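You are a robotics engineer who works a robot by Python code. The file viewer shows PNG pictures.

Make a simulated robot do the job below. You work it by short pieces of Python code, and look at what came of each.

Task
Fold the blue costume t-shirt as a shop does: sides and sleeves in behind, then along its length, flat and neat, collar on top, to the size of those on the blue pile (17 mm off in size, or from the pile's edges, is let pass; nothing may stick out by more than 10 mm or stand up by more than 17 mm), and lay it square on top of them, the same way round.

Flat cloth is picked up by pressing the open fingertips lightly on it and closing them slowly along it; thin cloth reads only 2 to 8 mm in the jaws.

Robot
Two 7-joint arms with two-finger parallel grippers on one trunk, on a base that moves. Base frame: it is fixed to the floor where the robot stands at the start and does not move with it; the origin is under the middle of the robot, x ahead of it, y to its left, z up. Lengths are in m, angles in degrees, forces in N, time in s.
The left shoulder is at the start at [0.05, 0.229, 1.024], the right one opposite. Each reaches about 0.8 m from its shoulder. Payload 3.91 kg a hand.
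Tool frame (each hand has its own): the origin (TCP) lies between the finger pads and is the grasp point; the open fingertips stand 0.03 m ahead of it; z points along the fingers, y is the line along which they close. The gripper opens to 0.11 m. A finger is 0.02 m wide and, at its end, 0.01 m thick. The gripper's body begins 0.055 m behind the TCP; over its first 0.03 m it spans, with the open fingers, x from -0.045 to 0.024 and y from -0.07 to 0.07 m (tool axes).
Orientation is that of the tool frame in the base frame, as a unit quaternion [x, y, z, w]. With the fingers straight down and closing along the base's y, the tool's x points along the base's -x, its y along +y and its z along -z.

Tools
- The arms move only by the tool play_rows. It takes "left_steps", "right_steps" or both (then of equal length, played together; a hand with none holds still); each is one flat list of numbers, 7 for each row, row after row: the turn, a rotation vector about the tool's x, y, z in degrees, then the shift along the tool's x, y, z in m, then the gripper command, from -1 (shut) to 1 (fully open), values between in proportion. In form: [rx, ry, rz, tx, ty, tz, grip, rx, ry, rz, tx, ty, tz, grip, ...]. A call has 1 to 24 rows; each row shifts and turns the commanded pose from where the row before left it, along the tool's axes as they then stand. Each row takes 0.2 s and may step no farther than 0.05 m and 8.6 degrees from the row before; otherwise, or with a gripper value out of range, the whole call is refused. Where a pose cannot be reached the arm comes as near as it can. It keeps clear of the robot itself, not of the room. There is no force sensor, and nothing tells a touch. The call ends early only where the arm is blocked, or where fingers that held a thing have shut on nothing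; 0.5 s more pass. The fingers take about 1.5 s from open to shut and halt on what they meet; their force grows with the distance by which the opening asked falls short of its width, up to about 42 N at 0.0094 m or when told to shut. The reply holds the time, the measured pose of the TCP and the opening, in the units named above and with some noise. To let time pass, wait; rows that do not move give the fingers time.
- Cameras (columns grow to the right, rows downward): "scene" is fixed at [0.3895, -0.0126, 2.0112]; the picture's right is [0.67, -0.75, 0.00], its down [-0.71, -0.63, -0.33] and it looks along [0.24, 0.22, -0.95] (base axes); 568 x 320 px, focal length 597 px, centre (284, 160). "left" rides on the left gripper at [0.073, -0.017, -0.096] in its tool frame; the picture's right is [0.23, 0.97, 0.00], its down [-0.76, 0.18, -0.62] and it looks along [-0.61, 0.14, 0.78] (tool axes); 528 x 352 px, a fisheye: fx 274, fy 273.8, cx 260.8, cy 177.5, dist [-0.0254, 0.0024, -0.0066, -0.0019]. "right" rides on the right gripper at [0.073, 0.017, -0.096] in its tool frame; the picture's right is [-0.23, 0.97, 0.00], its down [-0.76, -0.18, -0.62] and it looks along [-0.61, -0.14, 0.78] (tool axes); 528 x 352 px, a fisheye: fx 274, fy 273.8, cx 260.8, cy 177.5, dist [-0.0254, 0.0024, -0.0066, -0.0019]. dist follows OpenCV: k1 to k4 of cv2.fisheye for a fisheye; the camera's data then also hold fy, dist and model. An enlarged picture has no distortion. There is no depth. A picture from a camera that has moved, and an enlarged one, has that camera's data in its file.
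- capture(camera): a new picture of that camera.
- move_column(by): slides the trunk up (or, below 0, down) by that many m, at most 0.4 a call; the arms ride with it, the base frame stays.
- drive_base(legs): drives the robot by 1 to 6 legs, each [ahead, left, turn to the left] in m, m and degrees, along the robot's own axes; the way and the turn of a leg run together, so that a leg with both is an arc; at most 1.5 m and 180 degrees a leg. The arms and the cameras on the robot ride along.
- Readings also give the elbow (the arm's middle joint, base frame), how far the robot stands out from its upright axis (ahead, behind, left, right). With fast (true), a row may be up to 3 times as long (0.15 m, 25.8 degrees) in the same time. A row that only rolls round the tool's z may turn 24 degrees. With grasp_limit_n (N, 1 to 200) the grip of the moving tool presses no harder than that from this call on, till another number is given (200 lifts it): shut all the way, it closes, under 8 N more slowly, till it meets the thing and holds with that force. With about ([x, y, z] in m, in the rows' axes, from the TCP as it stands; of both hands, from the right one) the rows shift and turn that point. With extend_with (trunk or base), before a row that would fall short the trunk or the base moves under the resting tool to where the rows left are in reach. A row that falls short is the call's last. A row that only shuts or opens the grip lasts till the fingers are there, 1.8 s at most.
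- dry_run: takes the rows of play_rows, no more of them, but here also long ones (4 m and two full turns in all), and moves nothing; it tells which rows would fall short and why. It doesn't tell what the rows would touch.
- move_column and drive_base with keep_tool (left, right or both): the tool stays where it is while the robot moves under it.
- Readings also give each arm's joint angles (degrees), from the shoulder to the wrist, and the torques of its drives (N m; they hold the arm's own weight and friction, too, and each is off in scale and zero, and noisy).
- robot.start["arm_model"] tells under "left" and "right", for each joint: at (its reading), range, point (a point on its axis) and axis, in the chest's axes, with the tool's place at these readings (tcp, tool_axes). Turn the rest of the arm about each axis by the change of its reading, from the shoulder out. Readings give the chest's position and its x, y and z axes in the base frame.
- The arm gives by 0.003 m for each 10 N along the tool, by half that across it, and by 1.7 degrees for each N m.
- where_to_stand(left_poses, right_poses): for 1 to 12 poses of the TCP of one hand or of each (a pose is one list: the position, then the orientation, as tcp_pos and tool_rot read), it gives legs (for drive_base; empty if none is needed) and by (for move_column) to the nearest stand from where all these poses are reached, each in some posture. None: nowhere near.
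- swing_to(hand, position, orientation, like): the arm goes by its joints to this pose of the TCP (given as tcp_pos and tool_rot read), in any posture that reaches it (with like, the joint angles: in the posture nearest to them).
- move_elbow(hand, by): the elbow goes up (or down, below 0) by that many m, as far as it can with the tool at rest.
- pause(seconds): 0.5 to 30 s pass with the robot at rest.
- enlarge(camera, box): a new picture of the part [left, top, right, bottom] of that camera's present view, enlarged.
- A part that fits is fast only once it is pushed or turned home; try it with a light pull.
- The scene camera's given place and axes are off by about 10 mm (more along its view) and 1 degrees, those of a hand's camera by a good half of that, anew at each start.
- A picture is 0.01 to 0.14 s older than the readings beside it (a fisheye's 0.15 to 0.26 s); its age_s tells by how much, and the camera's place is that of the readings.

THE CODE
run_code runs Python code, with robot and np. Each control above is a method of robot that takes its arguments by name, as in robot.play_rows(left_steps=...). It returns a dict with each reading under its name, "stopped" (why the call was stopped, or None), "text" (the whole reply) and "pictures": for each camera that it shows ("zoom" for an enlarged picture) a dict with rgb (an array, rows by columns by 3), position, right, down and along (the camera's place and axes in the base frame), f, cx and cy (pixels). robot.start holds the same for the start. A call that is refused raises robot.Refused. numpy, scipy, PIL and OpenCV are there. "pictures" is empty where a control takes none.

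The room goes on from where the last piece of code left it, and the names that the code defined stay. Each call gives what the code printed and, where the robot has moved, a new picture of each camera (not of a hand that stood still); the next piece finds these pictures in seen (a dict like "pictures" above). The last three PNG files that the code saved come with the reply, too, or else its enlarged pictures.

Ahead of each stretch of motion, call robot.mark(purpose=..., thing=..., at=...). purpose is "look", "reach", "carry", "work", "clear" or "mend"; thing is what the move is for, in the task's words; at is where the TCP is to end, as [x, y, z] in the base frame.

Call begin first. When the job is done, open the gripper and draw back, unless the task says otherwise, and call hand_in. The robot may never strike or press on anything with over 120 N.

Request:
begin()

```text
The code runs in /workdir/runs/start0.
clock: 0.0
left_tcp_pos: [0.431, 0.3389, 1.0784]
left_tool_rot: [-0.001, 1.0, -0.002, -0.004]
left_finger_gap: 0.1098
left_joint angles: [-24.6, 133.0, 39.7, 87.9, 128.7, -97.6, 24.4]
left_joint torques: [11.23, 5.39, 5.87, -2.41, 0.11, -0.01, -0.03]
left_elbow: [0.156, 0.447, 1.2181]
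right_tcp_pos: [0.4157, -0.0232, 1.1163]
right_tool_rot: [0.003, 1.0, -0.001, 0.001]
right_finger_gap: 0.1098
right_joint angles: [139.3, 11.4, -107.7, 75.9, -42.4, 97.4, -119.9]
right_joint torques: [7.0, 2.73, 2.39, -2.98, 0.21, -0.01, -0.25]
right_elbow: [0.2549, -0.272, 1.2531]
trunk travel left (down, up): [-0.244, 0.259]
robot x, y, heading: [0.0005, 0.0033, -0.0]
stands out: [0.48, 0.3, 0.52, 0.34]
chest position: [-0.0001, 0.0, 1.0243]
chest axes: [[1.0, 0.0, 0.0], [0.0, 1.0, 0.0], [0.0, 0.0, 1.0]]
at 0 s; pictures: scene, right, left
```

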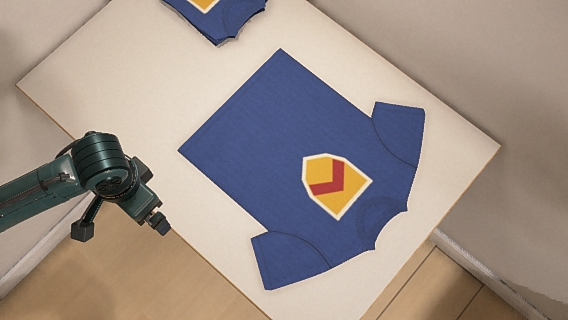

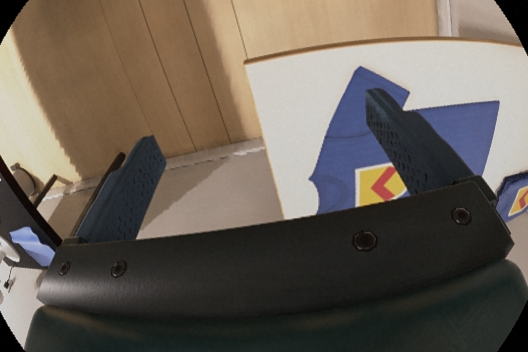

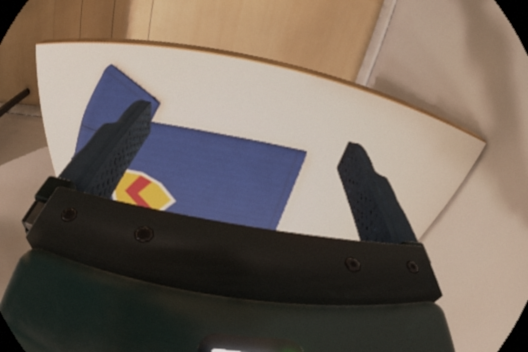

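```python
import json, os
from PIL import Image
s=robot.start
for k,v in s.items():
    if k not in('pictures',): print(k, v if k!='text' else '')
for c,p in s['pictures'].items():
    print(c,{k:(v if k!='rgb' else v.shape) for k,v in p.items()})
print(os.getcwd(), os.listdir('.'))
a=robot.enlarge(camera='scene',box=[140,0,300,90])
b=robot.enlarge(camera='scene',box=[150,30,450,310])
print({k:(v if k!='rgb' else v.shape) for k,v in a['pictures']['zoom'].items()})
print(a['text'])
```

```text
stopped None
text 
clock 0.0
left_tcp_pos [0.431, 0.3389, 1.0784]
left_tool_rot [-0.001, 1.0, -0.002, -0.004]
left_finger_gap 0.1098
left_joint angles [-24.6, 133.0, 39.7, 87.9, 128.7, -97.6, 24.4]
left_joint torques [11.23, 5.39, 5.87, -2.41, 0.11, -0.01, -0.03]
left_elbow [0.156, 0.447, 1.2181]
right_tcp_pos [0.4157, -0.0232, 1.1163]
right_tool_rot [0.003, 1.0, -0.001, 0.001]
right_finger_gap 0.1098
right_joint angles [139.3, 11.4, -107.7, 75.9, -42.4, 97.4, -119.9]
right_joint torques [7.0, 2.73, 2.39, -2.98, 0.21, -0.01, -0.25]
right_elbow [0.2549, -0.272, 1.2531]
trunk travel left (down, up) [-0.244, 0.259]
robot x, y, heading [0.0005, 0.0033, -0.0]
stands out [0.48, 0.3, 0.52, 0.34]
chest position [-0.0001, 0.0, 1.0243]
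chest axes [[1.0, 0.0, 0.0], [0.0, 1.0, 0.0], [0.0, 0.0, 1.0]]
arm_model {'left': {'at': [-24.63, 132.99, 39.67, 87.89, 128.68, -97.56, 24.43], 'range': [[-66.0, 170.0], [-23.0, 147.0], [-147.0, 147.0], [2.0, 144.0], [-164.0, 164.0], [-115.0, 115.0], [-172.0, 172.0]], 'point': [[0.05, 0.1646, 0.0], [0.05, 0.229, 0.0], [0.0764, 0.297, 0.0576], [0.156, 0.447, 0.1942], [0.2478, 0.4228, 0.2187], [0.4323, 0.3396, 0.2445], [0.4319, 0.3394, 0.1895]], 'axis': [[0.0, -1.0, 0.0], [0.909, 0.0, -0.4168], [-0.2842, -0.7314, -0.6199], [0.3456, 0.5249, -0.7778], [-0.9042, 0.4081, -0.1264], [-0.412, -0.9112, 0.0055], [0.007, 0.0028, 1.0]], 'slides': [False, False, False, False, False, False, False], 'tcp': [0.4309, 0.339, 0.0545], 'tool_axes': [[-1.0, -0.0017, 0.007], [-0.0017, 1.0, -0.0028], [-0.007, -0.0028, -1.0]]}, 'right': {'at': [139.26, 11.43, -107.66, 75.87, -42.38, 97.38, -119.93], 'range': [[-66.0, 170.0], [-23.0, 147.0], [-147.0, 147.0], [2.0, 144.0], [-164.0, 164.0], [-115.0, 115.0], [-172.0, 172.0]], 'point': [[0.05, -0.1646, 0.0], [0.05, -0.229, 0.0], [0.1095, -0.2474, 0.0691], [0.2554, -0.2718, 0.2291], [0.3139, -0.1979, 0.2561], [0.4156, -0.023, 0.2822], [0.4157, -0.023, 0.2272]], 'axis': [[0.0, -1.0, 0.0], [0.7577, 0.0, -0.6526], [0.6397, -0.1982, 0.7427], [-0.6827, 0.2974, 0.6674], [0.4986, 0.8573, 0.1281], [-0.8643, 0.5029, -0.0015], [0.0011, -0.0011, -1.0]], 'slides': [False, False, False, False, False, False, False], 'tcp': [0.4158, -0.0232, 0.0922], 'tool_axes': [[-1.0, 0.0045, -0.0011], [0.0045, 1.0, -0.0011], [0.0011, -0.0011, -1.0]]}}
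scene {'position': array([ 0.3895, -0.0126,  2.0112]), 'right': array([ 0.6657, -0.7462,  0.    ]), 'down': array([-0.7055, -0.6294, -0.3258]), 'along': array([ 0.2431,  0.2169, -0.9454]), 'f': 597.1, 'cx': 284.0, 'cy': 160.0, 'age_s': 0.046, 'rgb': (320, 568, 3)}
right {'position': array([ 0.3424, -0.0057,  1.2114]), 'right': array([ 0.2307,  0.973 , -0.0014]), 'down': array([ 0.7605, -0.1795,  0.624 ]), 'along': array([ 0.6069, -0.145 , -0.7814]), 'f': 274.0, 'cx': 260.8, 'cy': 177.5, 'fy': 273.8, 'dist': array([-0.0254,  0.0024, -0.0066, -0.0019]), 'model': 'fisheye', 'age_s': 0.238, 'rgb': (352, 528, 3)}
left {'position': array([0.3586, 0.3222, 1.1745]), 'right': array([-0.2298,  0.9733, -0.0019]), 'down': array([0.7655, 0.182 , 0.617 ]), 'along': array([ 0.6009,  0.1404, -0.7869]), 'f': 274.0, 'cx': 260.8, 'cy': 177.5, 'fy': 273.8, 'dist': array([-0.0254,  0.0024, -0.0066, -0.0019]), 'model': 'fisheye', 'age_s': 0.228, 'rgb': (352, 528, 3)}
/workdir/runs/start0 ['now.json', '.link', '.new', '.mark', '.shown', 'printed.txt', 'pics']
{'position': array([ 0.3895, -0.0126,  2.0112]), 'right': array([ 0.6657, -0.7462,  0.    ]), 'down': array([-0.7055, -0.6294, -0.3258]), 'along': array([ 0.2431,  0.2169, -0.9454]), 'f': 2119.8, 'cx': 511.2, 'cy': 568.0, 'age_s': 0.046, 'rgb': (320, 568, 3)}
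3.55 times; it has an f, cx and cy of its own
at 0 s; pictures: 002_zoom.png, 003_zoom.png
```

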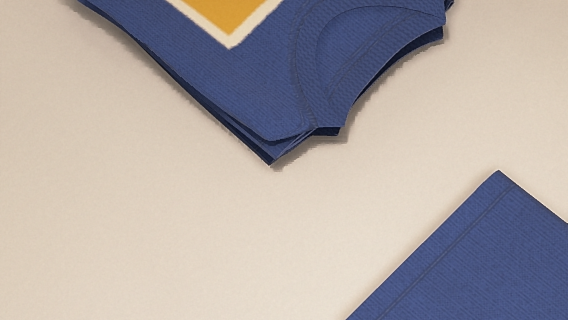

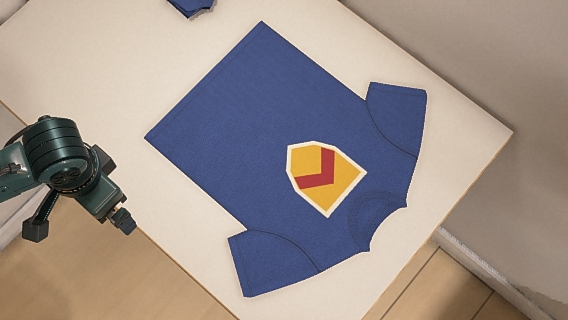

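```python
import cv2
from scipy.spatial.transform import Rotation as Rot
def ray(p,u,v):
    x=(u-p['cx'])/p['f']; y=(v-p['cy'])/p.get('fy',p['f'])
    if p.get('model')=='fisheye':
        td=np.hypot(x,y); k=p['dist']; t=td
        for _ in range(20):
            t=td/(1+k[0]*t**2+k[1]*t**4+k[2]*t**6+k[3]*t**8)
        s=np.sin(t)/max(td,1e-9); d=np.array([x*s,y*s,np.cos(t)])
    else: d=np.array([x,y,1.])
    d=d[0]*p['right']+d[1]*p['down']+d[2]*p['along']
    return d/np.linalg.norm(d)
def hit(p,u,v,z):
    d=ray(p,u,v); return p['position']+d*(z-p['position'][2])/d[2]
def proj(p,X):
    X=np.asarray(X,float)-p['position']
    x=X@p['right']; y=X@p['down']; z=X@p['along']
    if p.get('model')=='fisheye':
        r=np.hypot(x,y); t=np.arctan2(r,z); k=p['dist']
        td=t*(1+k[0]*t**2+k[1]*t**4+k[2]*t**6+k[3]*t**8)
        td=np.where(t>1.35,100,td)
        s=td/np.maximum(r,1e-9)
        return np.stack([p['cx']+p['f']*x*s,p['cy']+p['fy']*y*s],-1)
    z=np.where(z<=0,1e-6,z)
    return np.stack([p['cx']+p['f']*x/z,p['cy']+p.get('fy',p['f'])*y/z],-1)
def tri(obs):
    A=np.zeros((3,3));b=np.zeros(3)
    for p,u,v in obs:
        d=ray(p,u,v);M=np.eye(3)-np.outer(d,d);A+=M;b+=M@p['position']
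    X=np.linalg.solve(A,b)
    return X,[np.round(proj(p,X)-[u,v],1) for p,u,v in obs]
def ortho(p,z,x0,x1,y0,y1,res=0.001,grid=0.05):
    # picture: up = +x, left = +y
    xs=np.arange(x1,x0,-res); ys=np.arange(y1,y0,-res)
    X,Y=np.meshgrid(xs,ys,indexing='ij')
    uv=proj(p,np.stack([X,Y,np.full_like(X,z)],-1)).astype(np.float32)
    im=cv2.remap(np.ascontiguousarray(p['rgb']),uv[...,0],uv[...,1],cv2.INTER_CUBIC)
    if grid:
        ov=im.copy()
        for gx in np.arange(np.ceil(x0/grid)*grid,x1,grid):
            r=int(round((x1-gx)/res)); cv2.line(ov,(0,r),(im.shape[1],r),(0,255,0),1)
        for gy in np.arange(np.ceil(y0/grid)*grid,y1,grid):
            c=int(round((y1-gy)/res)); cv2.line(ov,(c,0),(c,im.shape[0]),(0,255,0),1)
        im=cv2.addWeighted(im,0.8,ov,0.2,0)
        for gx in np.arange(np.ceil(x0/grid)*grid,x1,grid):
            r=int(round((x1-gx)/res)); cv2.putText(im,'%.2f'%gx,(0,r-2),0,0.35,(255,0,0),1)
        for gy in np.arange(np.ceil(y0/grid)*grid,y1,grid):
            c=int(round((y1-gy)/res)); cv2.putText(im,'%.2f'%gy,(c+1,10),0,0.35,(255,0,0),1)
    return im
def save(im,n): Image.fromarray(im).save(n)
P0=robot.start['pictures']
for c in ['scene','right','left']:
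    save(cv2.resize(P0[c]['rgb'],None,fx=2.5,fy=2.5,interpolation=cv2.INTER_CUBIC),c+'_big.png')
S,R,L=P0['scene'],P0['right'],P0['left']
print('sleeve',tri([(S,267,290),(R,361,66),(L,112,64.5)]))
print('sleeve2',tri([(S,251,237),(R,410,92),(L,160,103)]))
print('hem',tri([(S,178,151),(R,499,101),(L,306,151)]))
print('tablecorner',tri([(S,15,85),(L,486,144)]))
print('tablecorner',tri([(R,244,61),(L,36,44)]))
```

```text
sleeve (array([0.4783161 , 0.11731973, 0.80263766]), [array([-1.9, -5.1]), array([-3.5,  0.8]), array([-2.1, -3.7])])
sleeve2 (array([0.53138772, 0.20684746, 0.81102611]), [array([-1., -2.]), array([-1. ,  0.4]), array([-1.4, -1.7])])
hem (array([0.56204147, 0.44117829, 0.82070358]), [array([ 0.5, -0.2]), array([ 0.2, -0.4]), array([-0.,  0.])])
tablecorner (array([0.44046947, 0.82865405, 0.80202795]), [array([ 4. , -1.5]), array([ 2.9, -2.5])])
tablecorner (array([ 0.44495775, -0.05536032,  0.79526947]), [array([1.1, 4.1]), array([ 0.4, -3.7])])
at 0 s; pictures: scene_big.png, right_big.png, left_big.png
```

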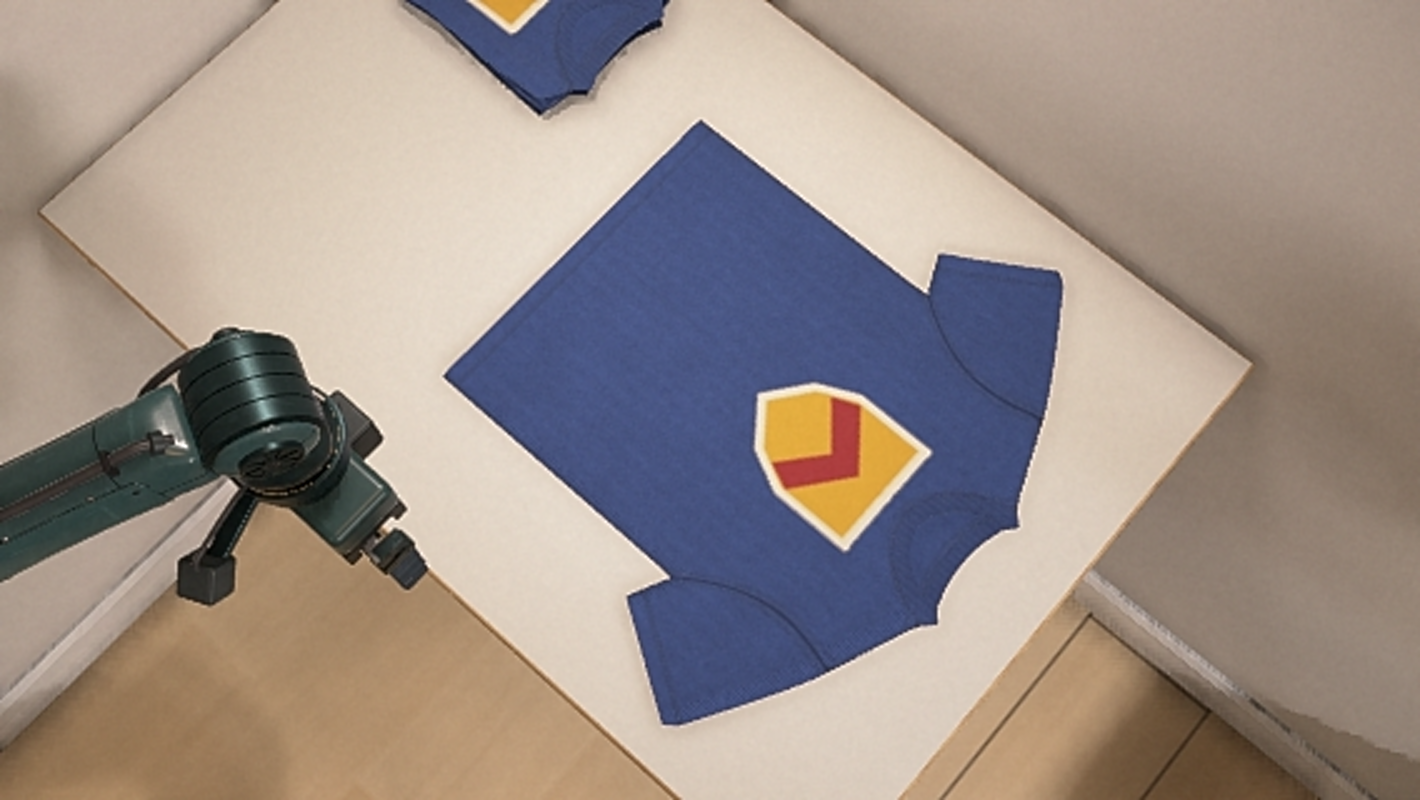

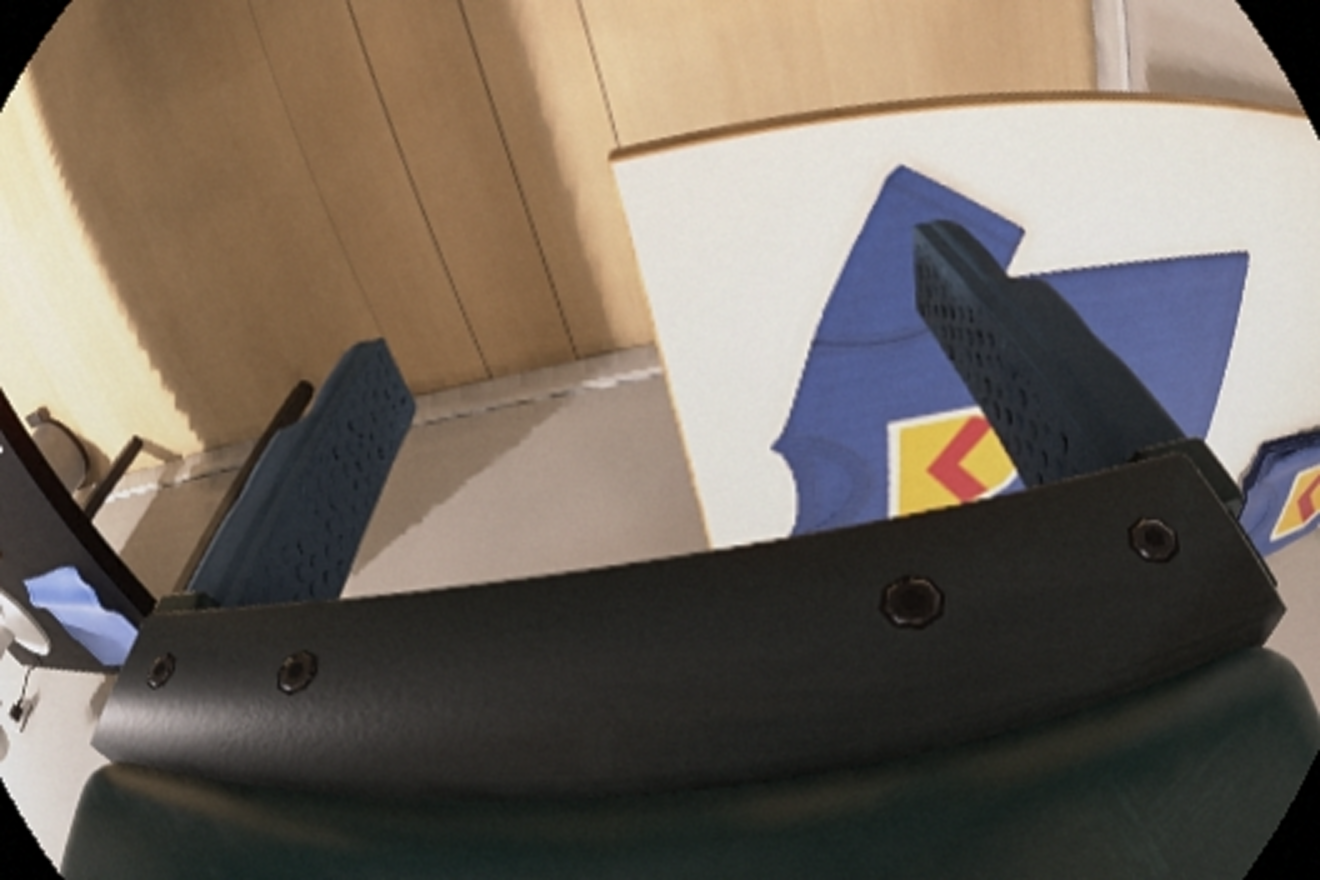

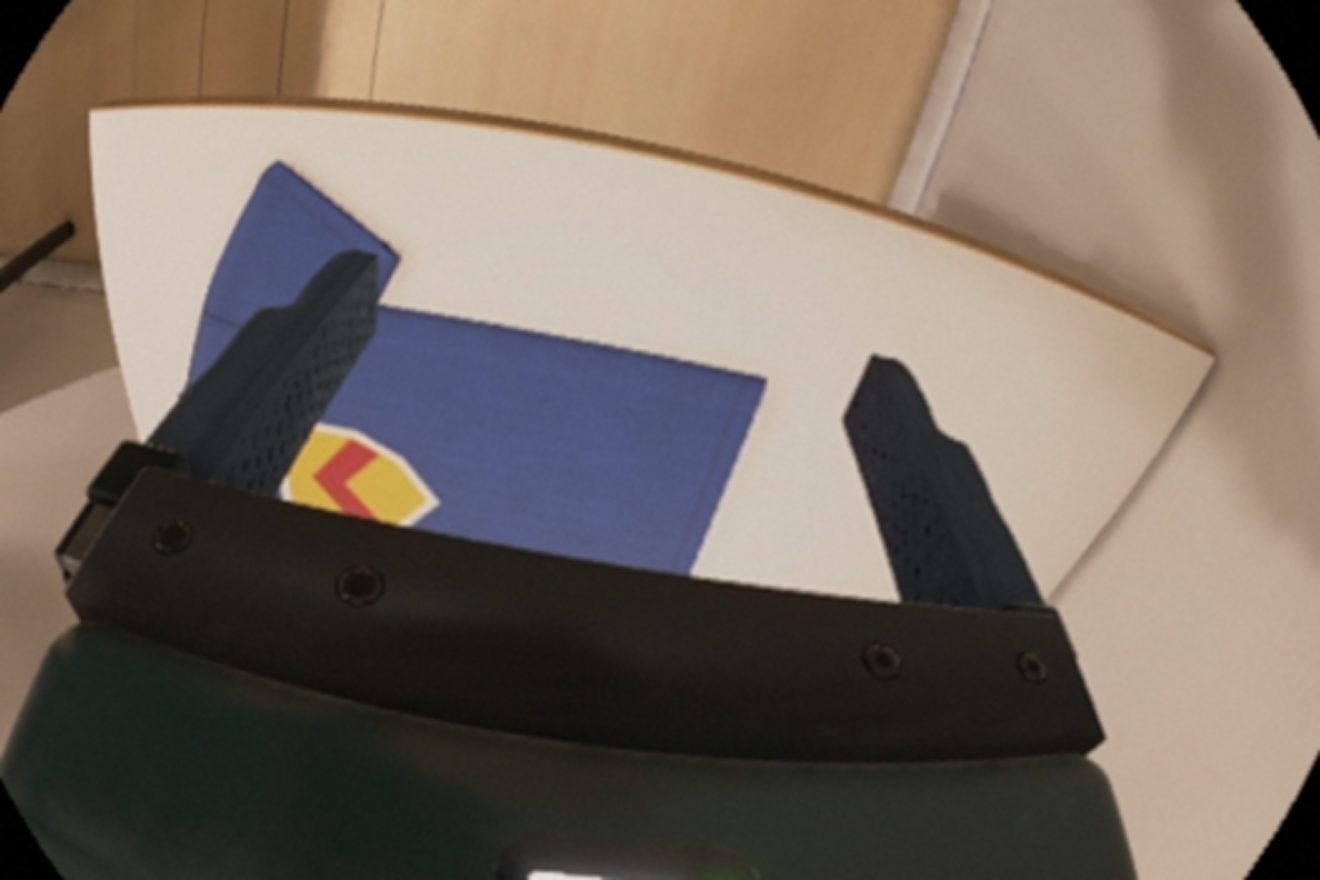

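```python
save(ortho(S,0.81,0.35,1.15,-0.15,0.95),'o_scene.png')
save(ortho(R,0.81,0.35,1.15,-0.15,0.95),'o_right.png')
save(ortho(L,0.81,0.35,1.15,-0.15,0.95),'o_left.png')
```

```text
at 0 s; pictures: o_scene.png, o_right.png, o_left.png
```

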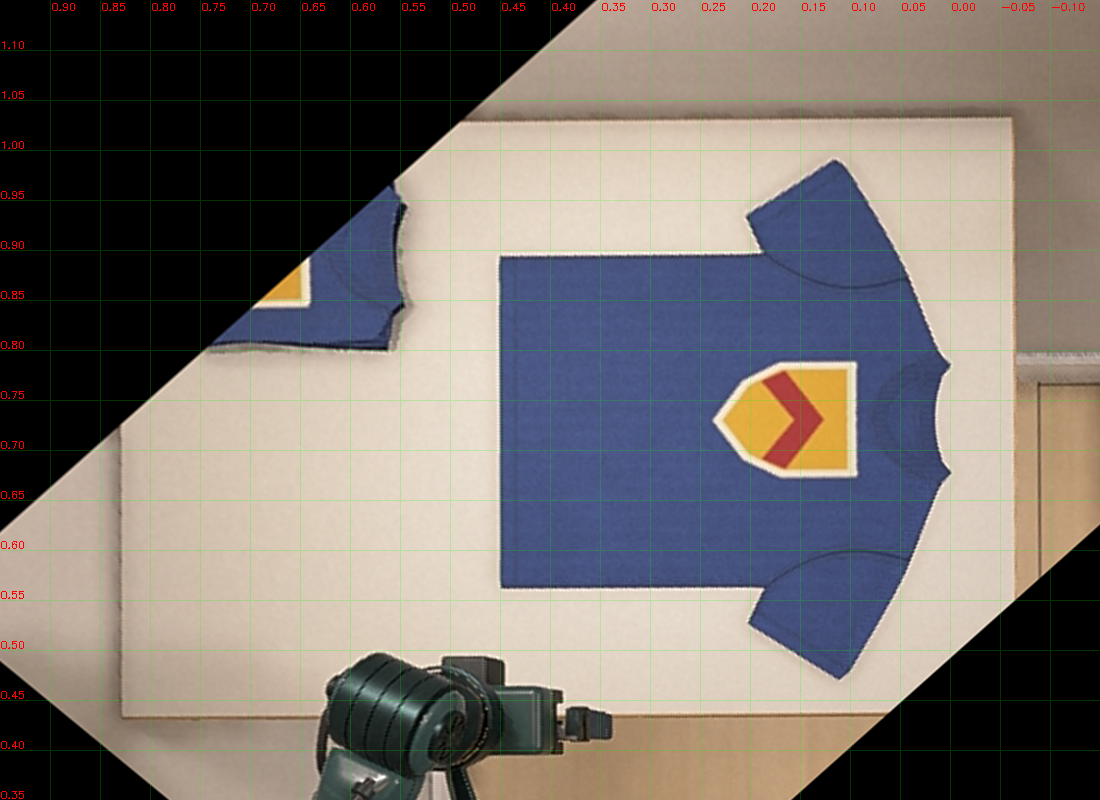

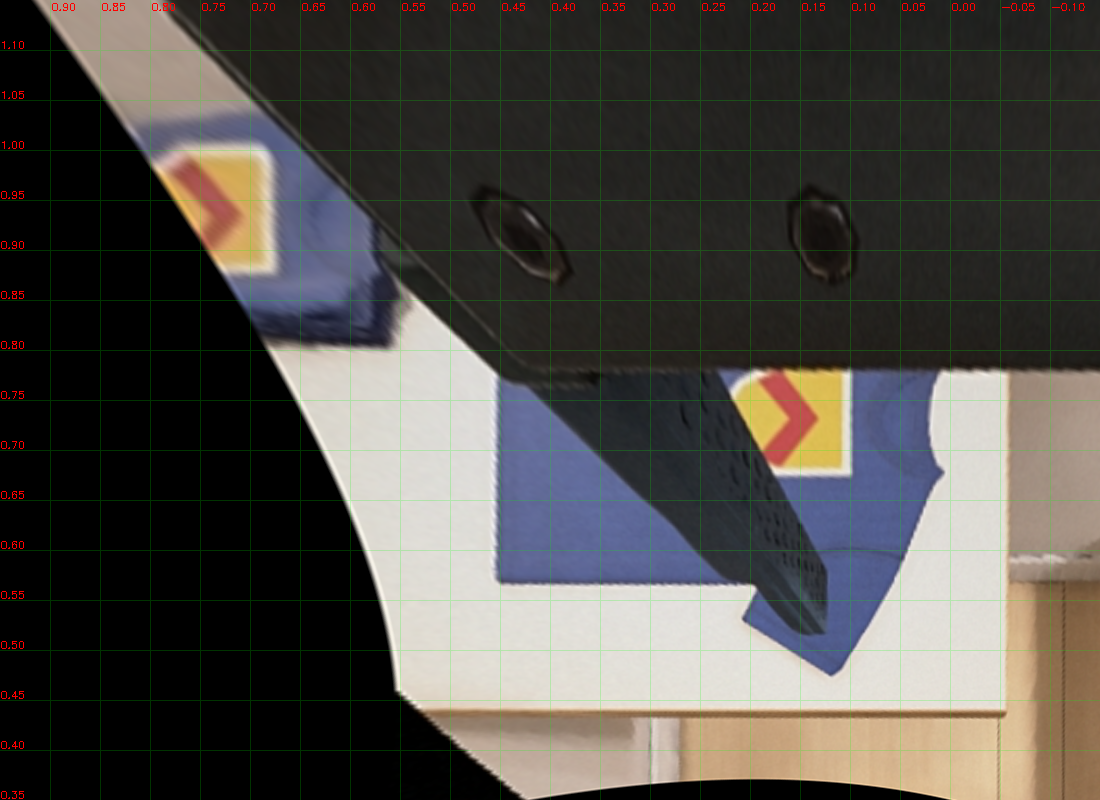

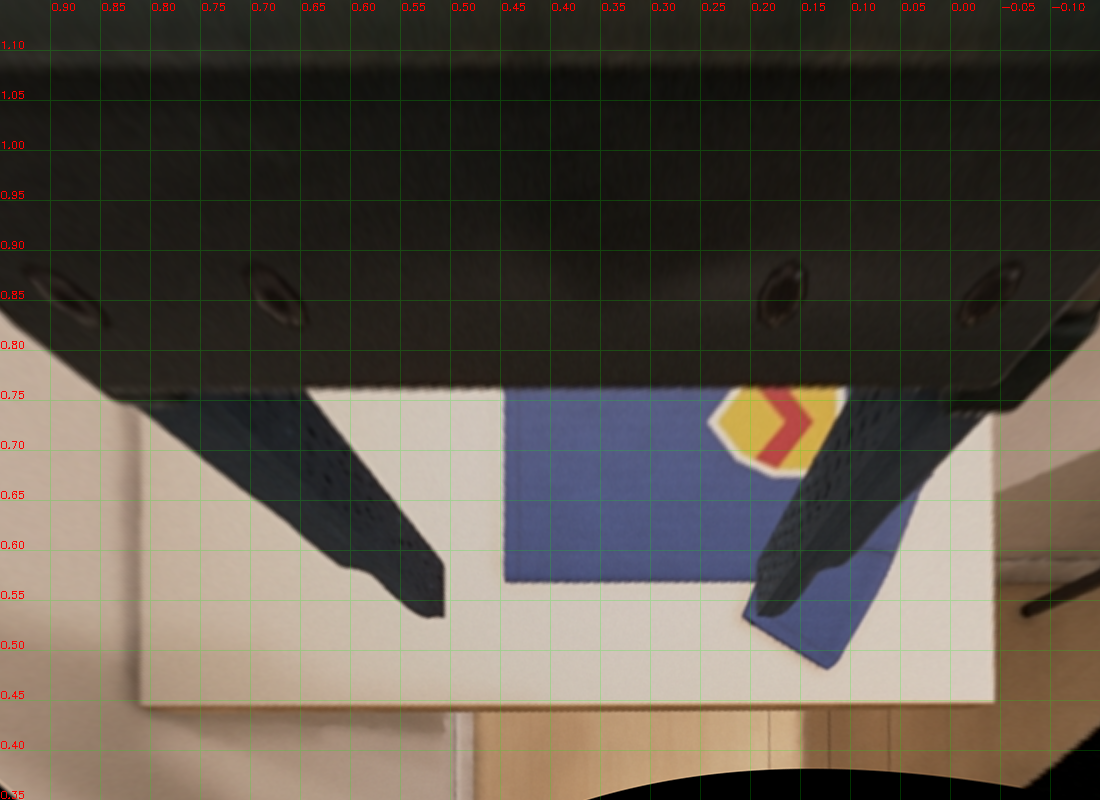

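```python
def Rtool(zdir,ydir):
    z=np.array(zdir,float);z/=np.linalg.norm(z);y=np.array(ydir,float);y=y-z*(y@z);y/=np.linalg.norm(y);x=np.cross(y,z)
    return Rot.from_matrix(np.stack([x,y,z],1))
def pose(p,R): return [float(v) for v in p]+[float(v) for v in R.as_quat()]
Rd=Rtool([0,0,-1],[0,1,0])
def w(**k):
    try:
        r=robot.where_to_stand(**k); print(r['text'])
    except Exception as e: print('ERR',e)
w(left_poses=[pose([0.82,0.43,0.83],Rd)],right_poses=[pose([0.82,0.05,0.83],Rd)])
w(left_poses=[pose([0.9,0.67,0.86],Rd)])
w(right_poses=[pose([0.9,0.67,0.86],Rd)])
w(left_poses=[pose([0.82,0.57,0.86],Rd)],right_poses=[pose([0.97,0.57,0.86],Rd)])
Rt=Rtool([0.7,0,-0.7],[0,1,0])
w(left_poses=[pose([0.9,0.78,0.86],Rt)],right_poses=[pose([0.9,0.56,0.86],Rt)])
w(left_poses=[pose([0.99,0.3,0.86],Rd)])
```

```text
legs: [[0.3, 0.15, 0.0]]
by: 0.0
legs: [[0.225, 0.45, 0.0], [0.0, 0.0, -60.0]]
by: 0.0
legs: [[0.225, 0.45, 0.0], [0.0, 0.0, 90.0]]
by: 0.0
legs: None
by: None
legs: [[0.3, 0.45, 0.0]]
by: 0.0
legs: [[0.6, -0.225, 0.0]]
by: -0.1
at 0 s; pictures: scene
```

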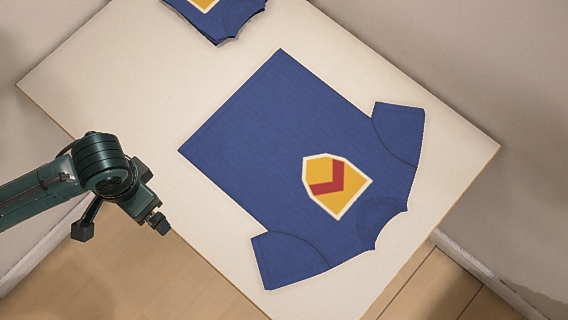

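```python
z1=robot.enlarge(camera='scene',box=[335,190,430,255])['pictures']['zoom']
z2=robot.enlarge(camera='right',box=[440,150,528,240])['pictures']['zoom']
z3=robot.enlarge(camera='left',box=[90,50,190,120])['pictures']['zoom']
for n,z in (('z1',z1),('z2',z2),('z3',z3)):
    print(z['rgb'].shape); save(cv2.resize(z['rgb'],None,fx=2,fy=2,interpolation=cv2.INTER_CUBIC),n+'.png')
```

```text
(320, 568, 3)
(528, 528, 3)
(528, 528, 3)
at 0 s; pictures: z1.png, z2.png, z3.png
```

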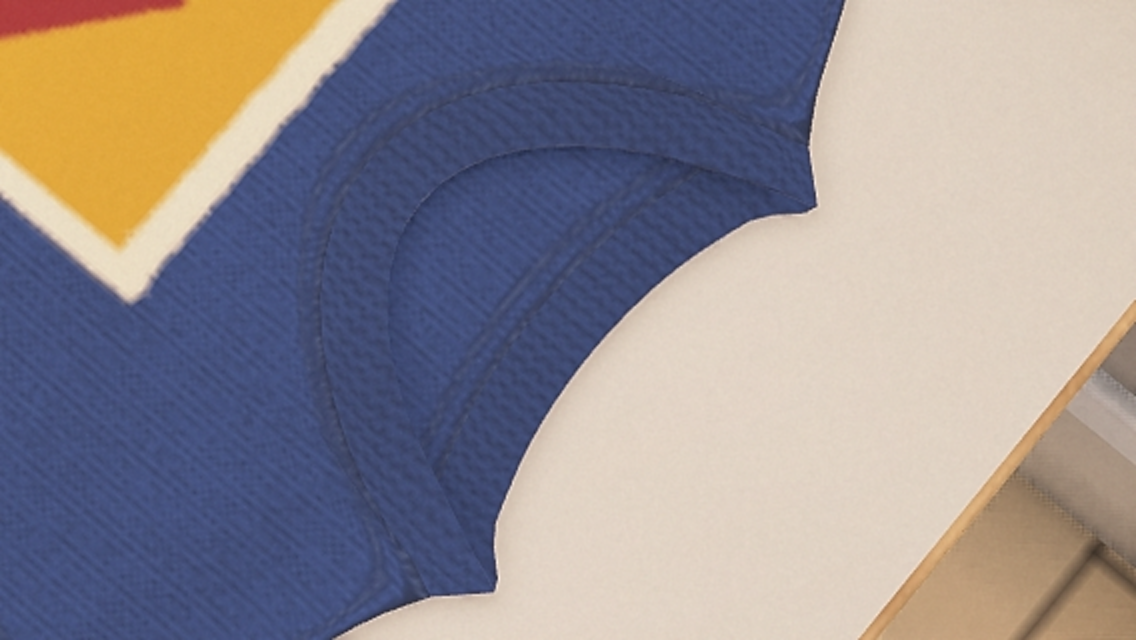

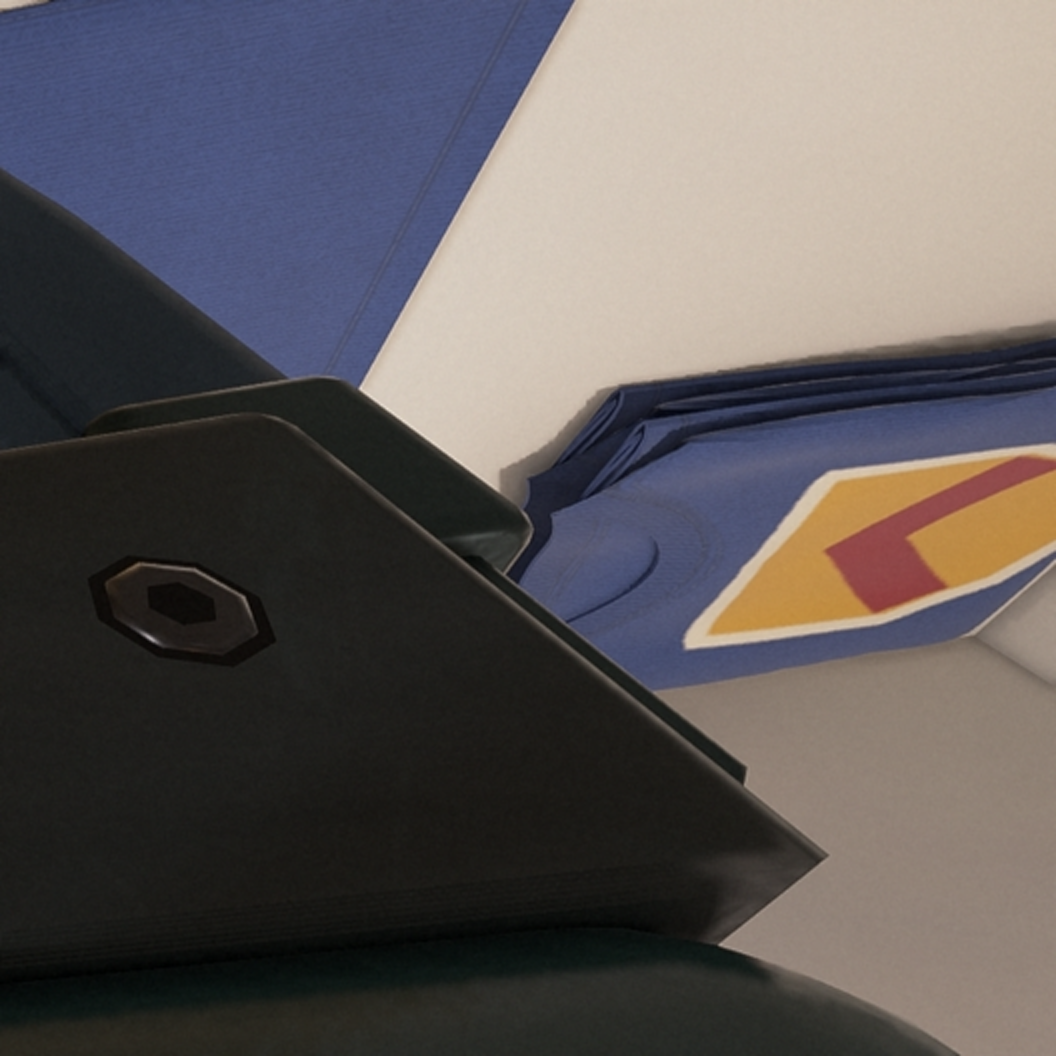

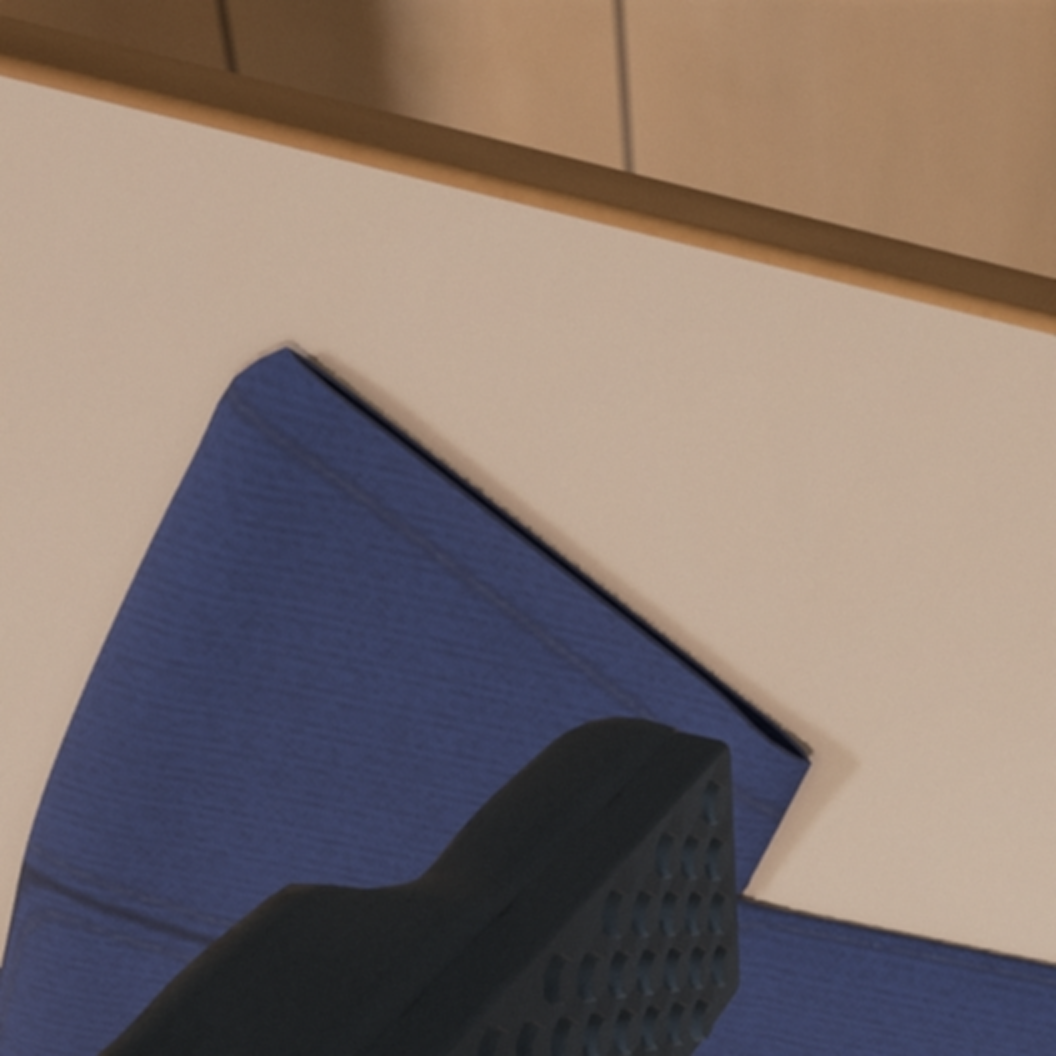

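```python
def tiles(cam,boxes):
    return [robot.enlarge(camera=cam,box=[int(v) for v in b])['pictures']['zoom'] for b in boxes]
def scene_tiles(x0,x1,y0,y1,z=0.8,w=160,h=90,corr=None):
    Sx=corr(S) if corr else S
    g=np.array([[x,y,z] for x in np.linspace(x0,x1,25) for y in np.linspace(y0,y1,25)])
    uv=proj(Sx,g); uv=uv[(uv[:,0]>=0)&(uv[:,0]<568)&(uv[:,1]>=0)&(uv[:,1]<320)]
    B=[]
    for u in np.arange(max(0,uv[:,0].min()-6),uv[:,0].max()+6,w-8):
        for v in np.arange(max(0,uv[:,1].min()-6),uv[:,1].max()+6,h-8):
            u0=min(u,568-w);v0=min(v,320-h)
            if ((uv[:,0]>u0-8)&(uv[:,0]<u0+w+8)&(uv[:,1]>v0-8)&(uv[:,1]<v0+h+8)).any(): B.append([u0,v0,u0+w,v0+h])
    return tiles('scene',B)
def addgrid(im,x0,x1,y0,y1,res,grid=0.05):
    ov=im.copy()
    for gx in np.arange(np.ceil(x0/grid)*grid,x1,grid):
        r=int(round((x1-gx)/res)); cv2.line(ov,(0,r),(im.shape[1],r),(0,255,0),1)
    for gy in np.arange(np.ceil(y0/grid)*grid,y1,grid):
        c=int(round((y1-gy)/res)); cv2.line(ov,(c,0),(c,im.shape[0]),(0,255,0),1)
    im=cv2.addWeighted(im,0.8,ov,0.2,0)
    for gx in np.arange(np.ceil(x0/grid)*grid,x1,grid):
        r=int(round((x1-gx)/res)); cv2.putText(im,'%.2f'%gx,(0,r-2),0,0.38,(255,0,0),1)
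    for gy in np.arange(np.ceil(y0/grid)*grid,y1,grid):
        c=int(round((y1-gy)/res)); cv2.putText(im,'%.2f'%gy,(c+1,10),0,0.38,(255,0,0),1)
    return im
def mosaic(T,z,x0,x1,y0,y1,res=0.001,grid=0.05):
    xs=np.arange(x1,x0,-res); ys=np.arange(y1,y0,-res)
    X,Y=np.meshgrid(xs,ys,indexing='ij'); Pw=np.stack([X,Y,np.full_like(X,z)],-1)
    acc=np.zeros(X.shape+(3,));W=np.zeros(X.shape)
    for p in T:
        uv=(proj(p,Pw)-0.5).astype(np.float32); h,w=p['rgb'].shape[:2]
        wt=np.clip(np.minimum(np.minimum(uv[...,0],w-1-uv[...,0]),np.minimum(uv[...,1],h-1-uv[...,1])),0,20)
        acc+=cv2.remap(np.ascontiguousarray(p['rgb']),uv[...,0],uv[...,1],cv2.INTER_LINEAR)*wt[...,None];W+=wt
    im=(acc/np.maximum(W,1e-6)[...,None]).astype(np.uint8)
    return addgrid(im,x0,x1,y0,y1,res,grid) if grid else im
T0=scene_tiles(0.4,1.06,-0.1,0.86); print(len(T0))
save(mosaic(T0,0.8,0.4,1.08,-0.1,0.88,0.0007),'m0.png')
TR0=tiles('right',[[230,40,380,190],[350,40,500,190],[290,130,420,260]])+[z2]
TL0=tiles('left',[[20,30,170,180],[130,60,330,260],[380,90,510,220]])
save(mosaic([z2],0.825,0.75,1.08,0.5,0.88,0.0005),'m1.png')
import shutil; print(shutil.which('gcc'),shutil.which('cc'),os.cpu_count())
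```

```text
16
None None 2
at 0 s; pictures: m0.png, m1.png
```

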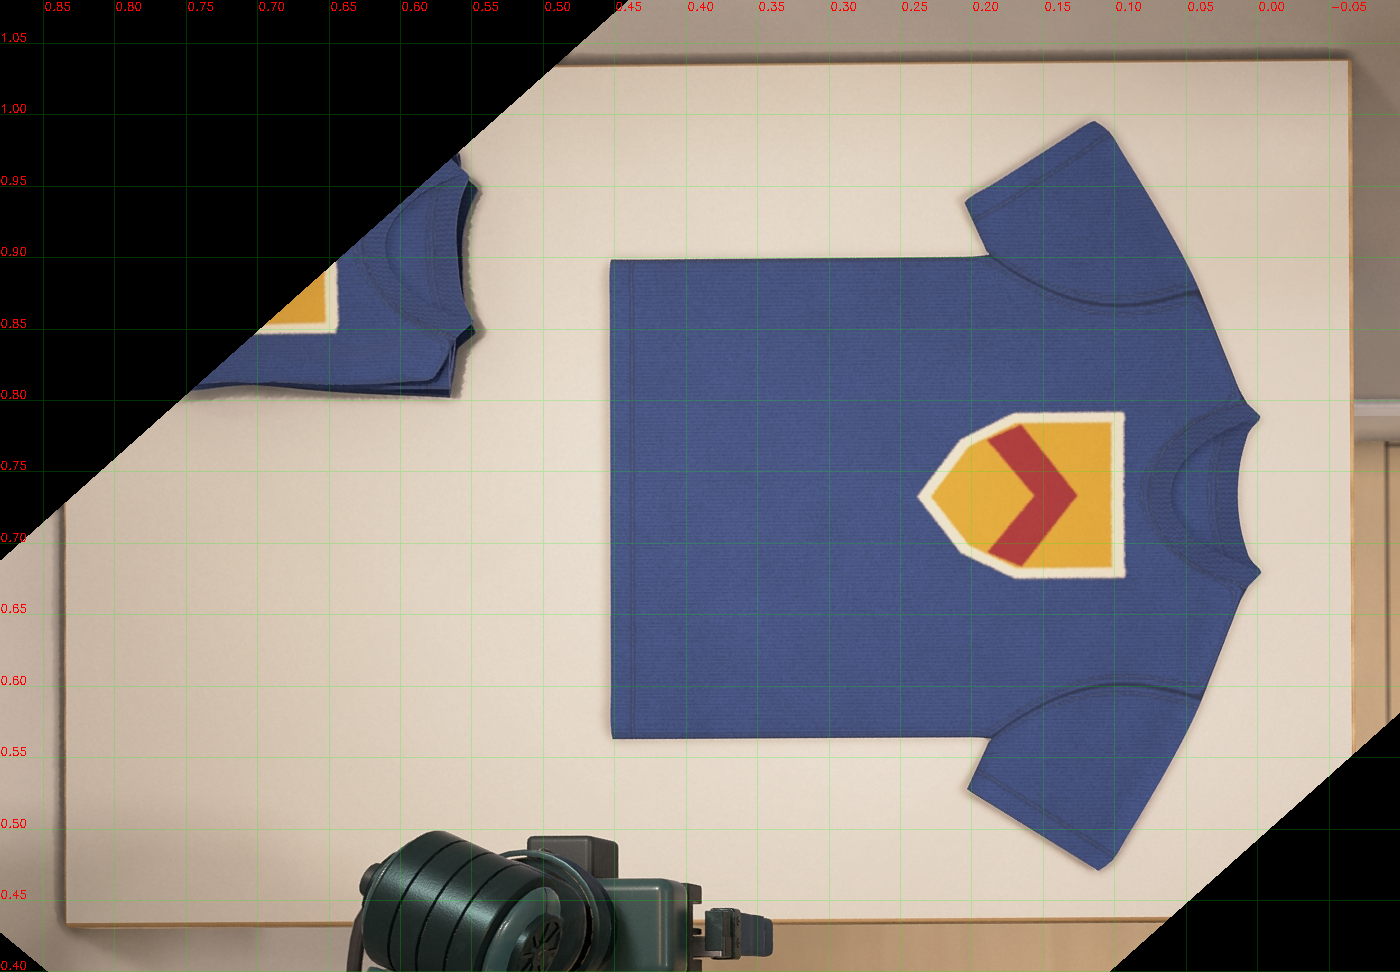

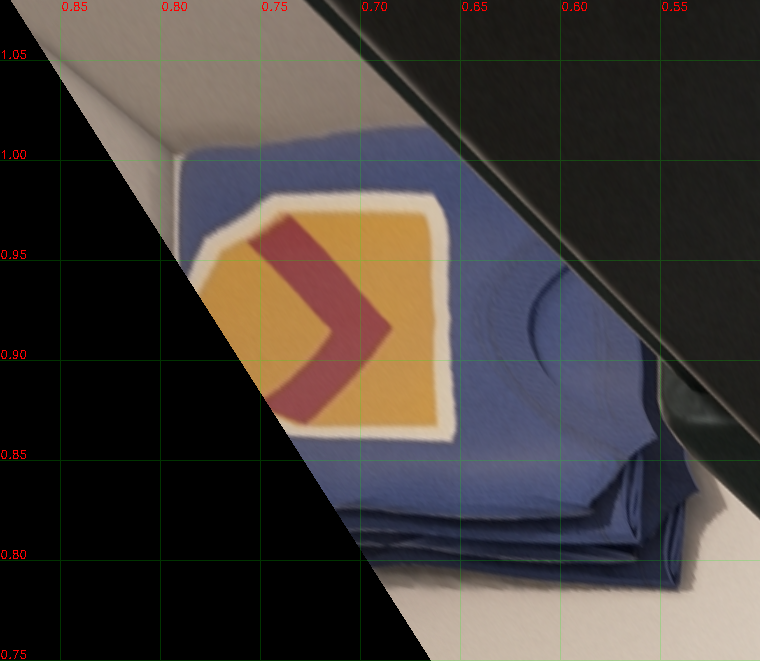

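```python
AM=robot.start['arm_model']
def fk(h,q,full=False):
    m=AM[h];Rm=np.eye(3);t=np.zeros(3);pts=[];ax=[]
    for i in range(7):
        a=np.array(m['axis'][i]);a=a/np.linalg.norm(a);p=np.array(m['point'][i])
        pts.append(Rm@p+t);ax.append(Rm@a)
        Ri=Rot.from_rotvec(a*np.radians(q[i]-m['at'][i])).as_matrix()
        t=Rm@(p-Ri@p)+t;Rm=Rm@Ri
    P=Rm@np.array(m['tcp'])+t;Rr=Rm@np.array(m['tool_axes']).T
    return (P,Rr,np.array(pts),np.array(ax)) if full else (P,Rr)
for h in AM:
    P,Rr,pts,ax=fk(h,AM[h]['at'],True); print(h,np.linalg.norm(np.diff(pts,axis=0),axis=1))
    P,Rr,pts,ax=fk(h,[0,0,0,0,0,0,0],True); print(np.round(pts,3),np.round(ax,2),P,np.round(Rr,2))
zz=robot.enlarge(camera='right',box=[0,120,130,310])['pictures']['zoom']
save(cv2.resize(zz['rgb'],None,fx=1.6,fy=1.6),'zz.png')
save(ortho(R,0.0,-0.2,1.8,-2.6,0.4,0.0025,0.2),'floor.png')
for uv in [(0,158),(30,208),(62,243),(0,255),(45,268),(25,175),(52,178)]:
    print(uv,np.round(hit(R,*uv,0.75),2),np.round(hit(R,*uv,0.0),2))
```

```text
left [0.0644     0.09294471 0.21793513 0.09804657 0.20402973 0.05500182]
[[ 0.05   0.165  0.   ]
 [ 0.05   0.229  0.   ]
 [ 0.05   0.229 -0.093]
 [ 0.07   0.229 -0.31 ]
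 [ 0.05   0.229 -0.406]
 [ 0.05   0.229 -0.61 ]
 [ 0.05   0.229 -0.665]] [[ 0. -1.  0.]
 [ 1.  0. -0.]
 [ 0. -0.  1.]
 [-0. -1. -0.]
 [ 0. -0.  1.]
 [-0. -1. -0.]
 [ 0. -0.  1.]] [ 0.04986226  0.22909483 -0.79996514] [[-1.  0. -0.]
 [ 0.  1.  0.]
 [ 0.  0. -1.]]
right [0.0644     0.09302484 0.21790404 0.09804315 0.20399537 0.05500009]
[[ 0.05  -0.165  0.   ]
 [ 0.05  -0.229  0.   ]
 [ 0.05  -0.229 -0.093]
 [ 0.07  -0.229 -0.31 ]
 [ 0.05  -0.229 -0.406]
 [ 0.05  -0.229 -0.61 ]
 [ 0.05  -0.229 -0.665]] [[ 0. -1.  0.]
 [-1.  0. -0.]
 [ 0. -0. -1.]
 [ 0. -1.  0.]
 [-0. -0. -1.]
 [ 0. -1.  0.]
 [ 0. -0. -1.]] [ 0.04987782 -0.22904084 -0.79999112] [[-1. -0.  0.]
 [-0.  1. -0.]
 [-0. -0. -1.]]
(0, 158) [ 0.44 -0.87  0.75] [ 0.59 -2.27  0.  ]
(30, 208) [ 0.65 -0.89  0.75] [ 1.15 -2.33  0.  ]
(62, 243) [ 0.83 -0.87  0.75] [ 1.63 -2.29  0.  ]
(0, 255) [ 0.91 -1.7   0.75] [ 1.84 -4.45  0.  ]
(45, 268) [ 1.   -1.22  0.75] [ 2.08 -3.2   0.  ]
(25, 175) [ 0.53 -0.78  0.75] [ 0.83 -2.04  0.  ]
(52, 178) [ 0.57 -0.66  0.75] [ 0.94 -1.71  0.  ]
at 0 s; pictures: zz.png, floor.png
```

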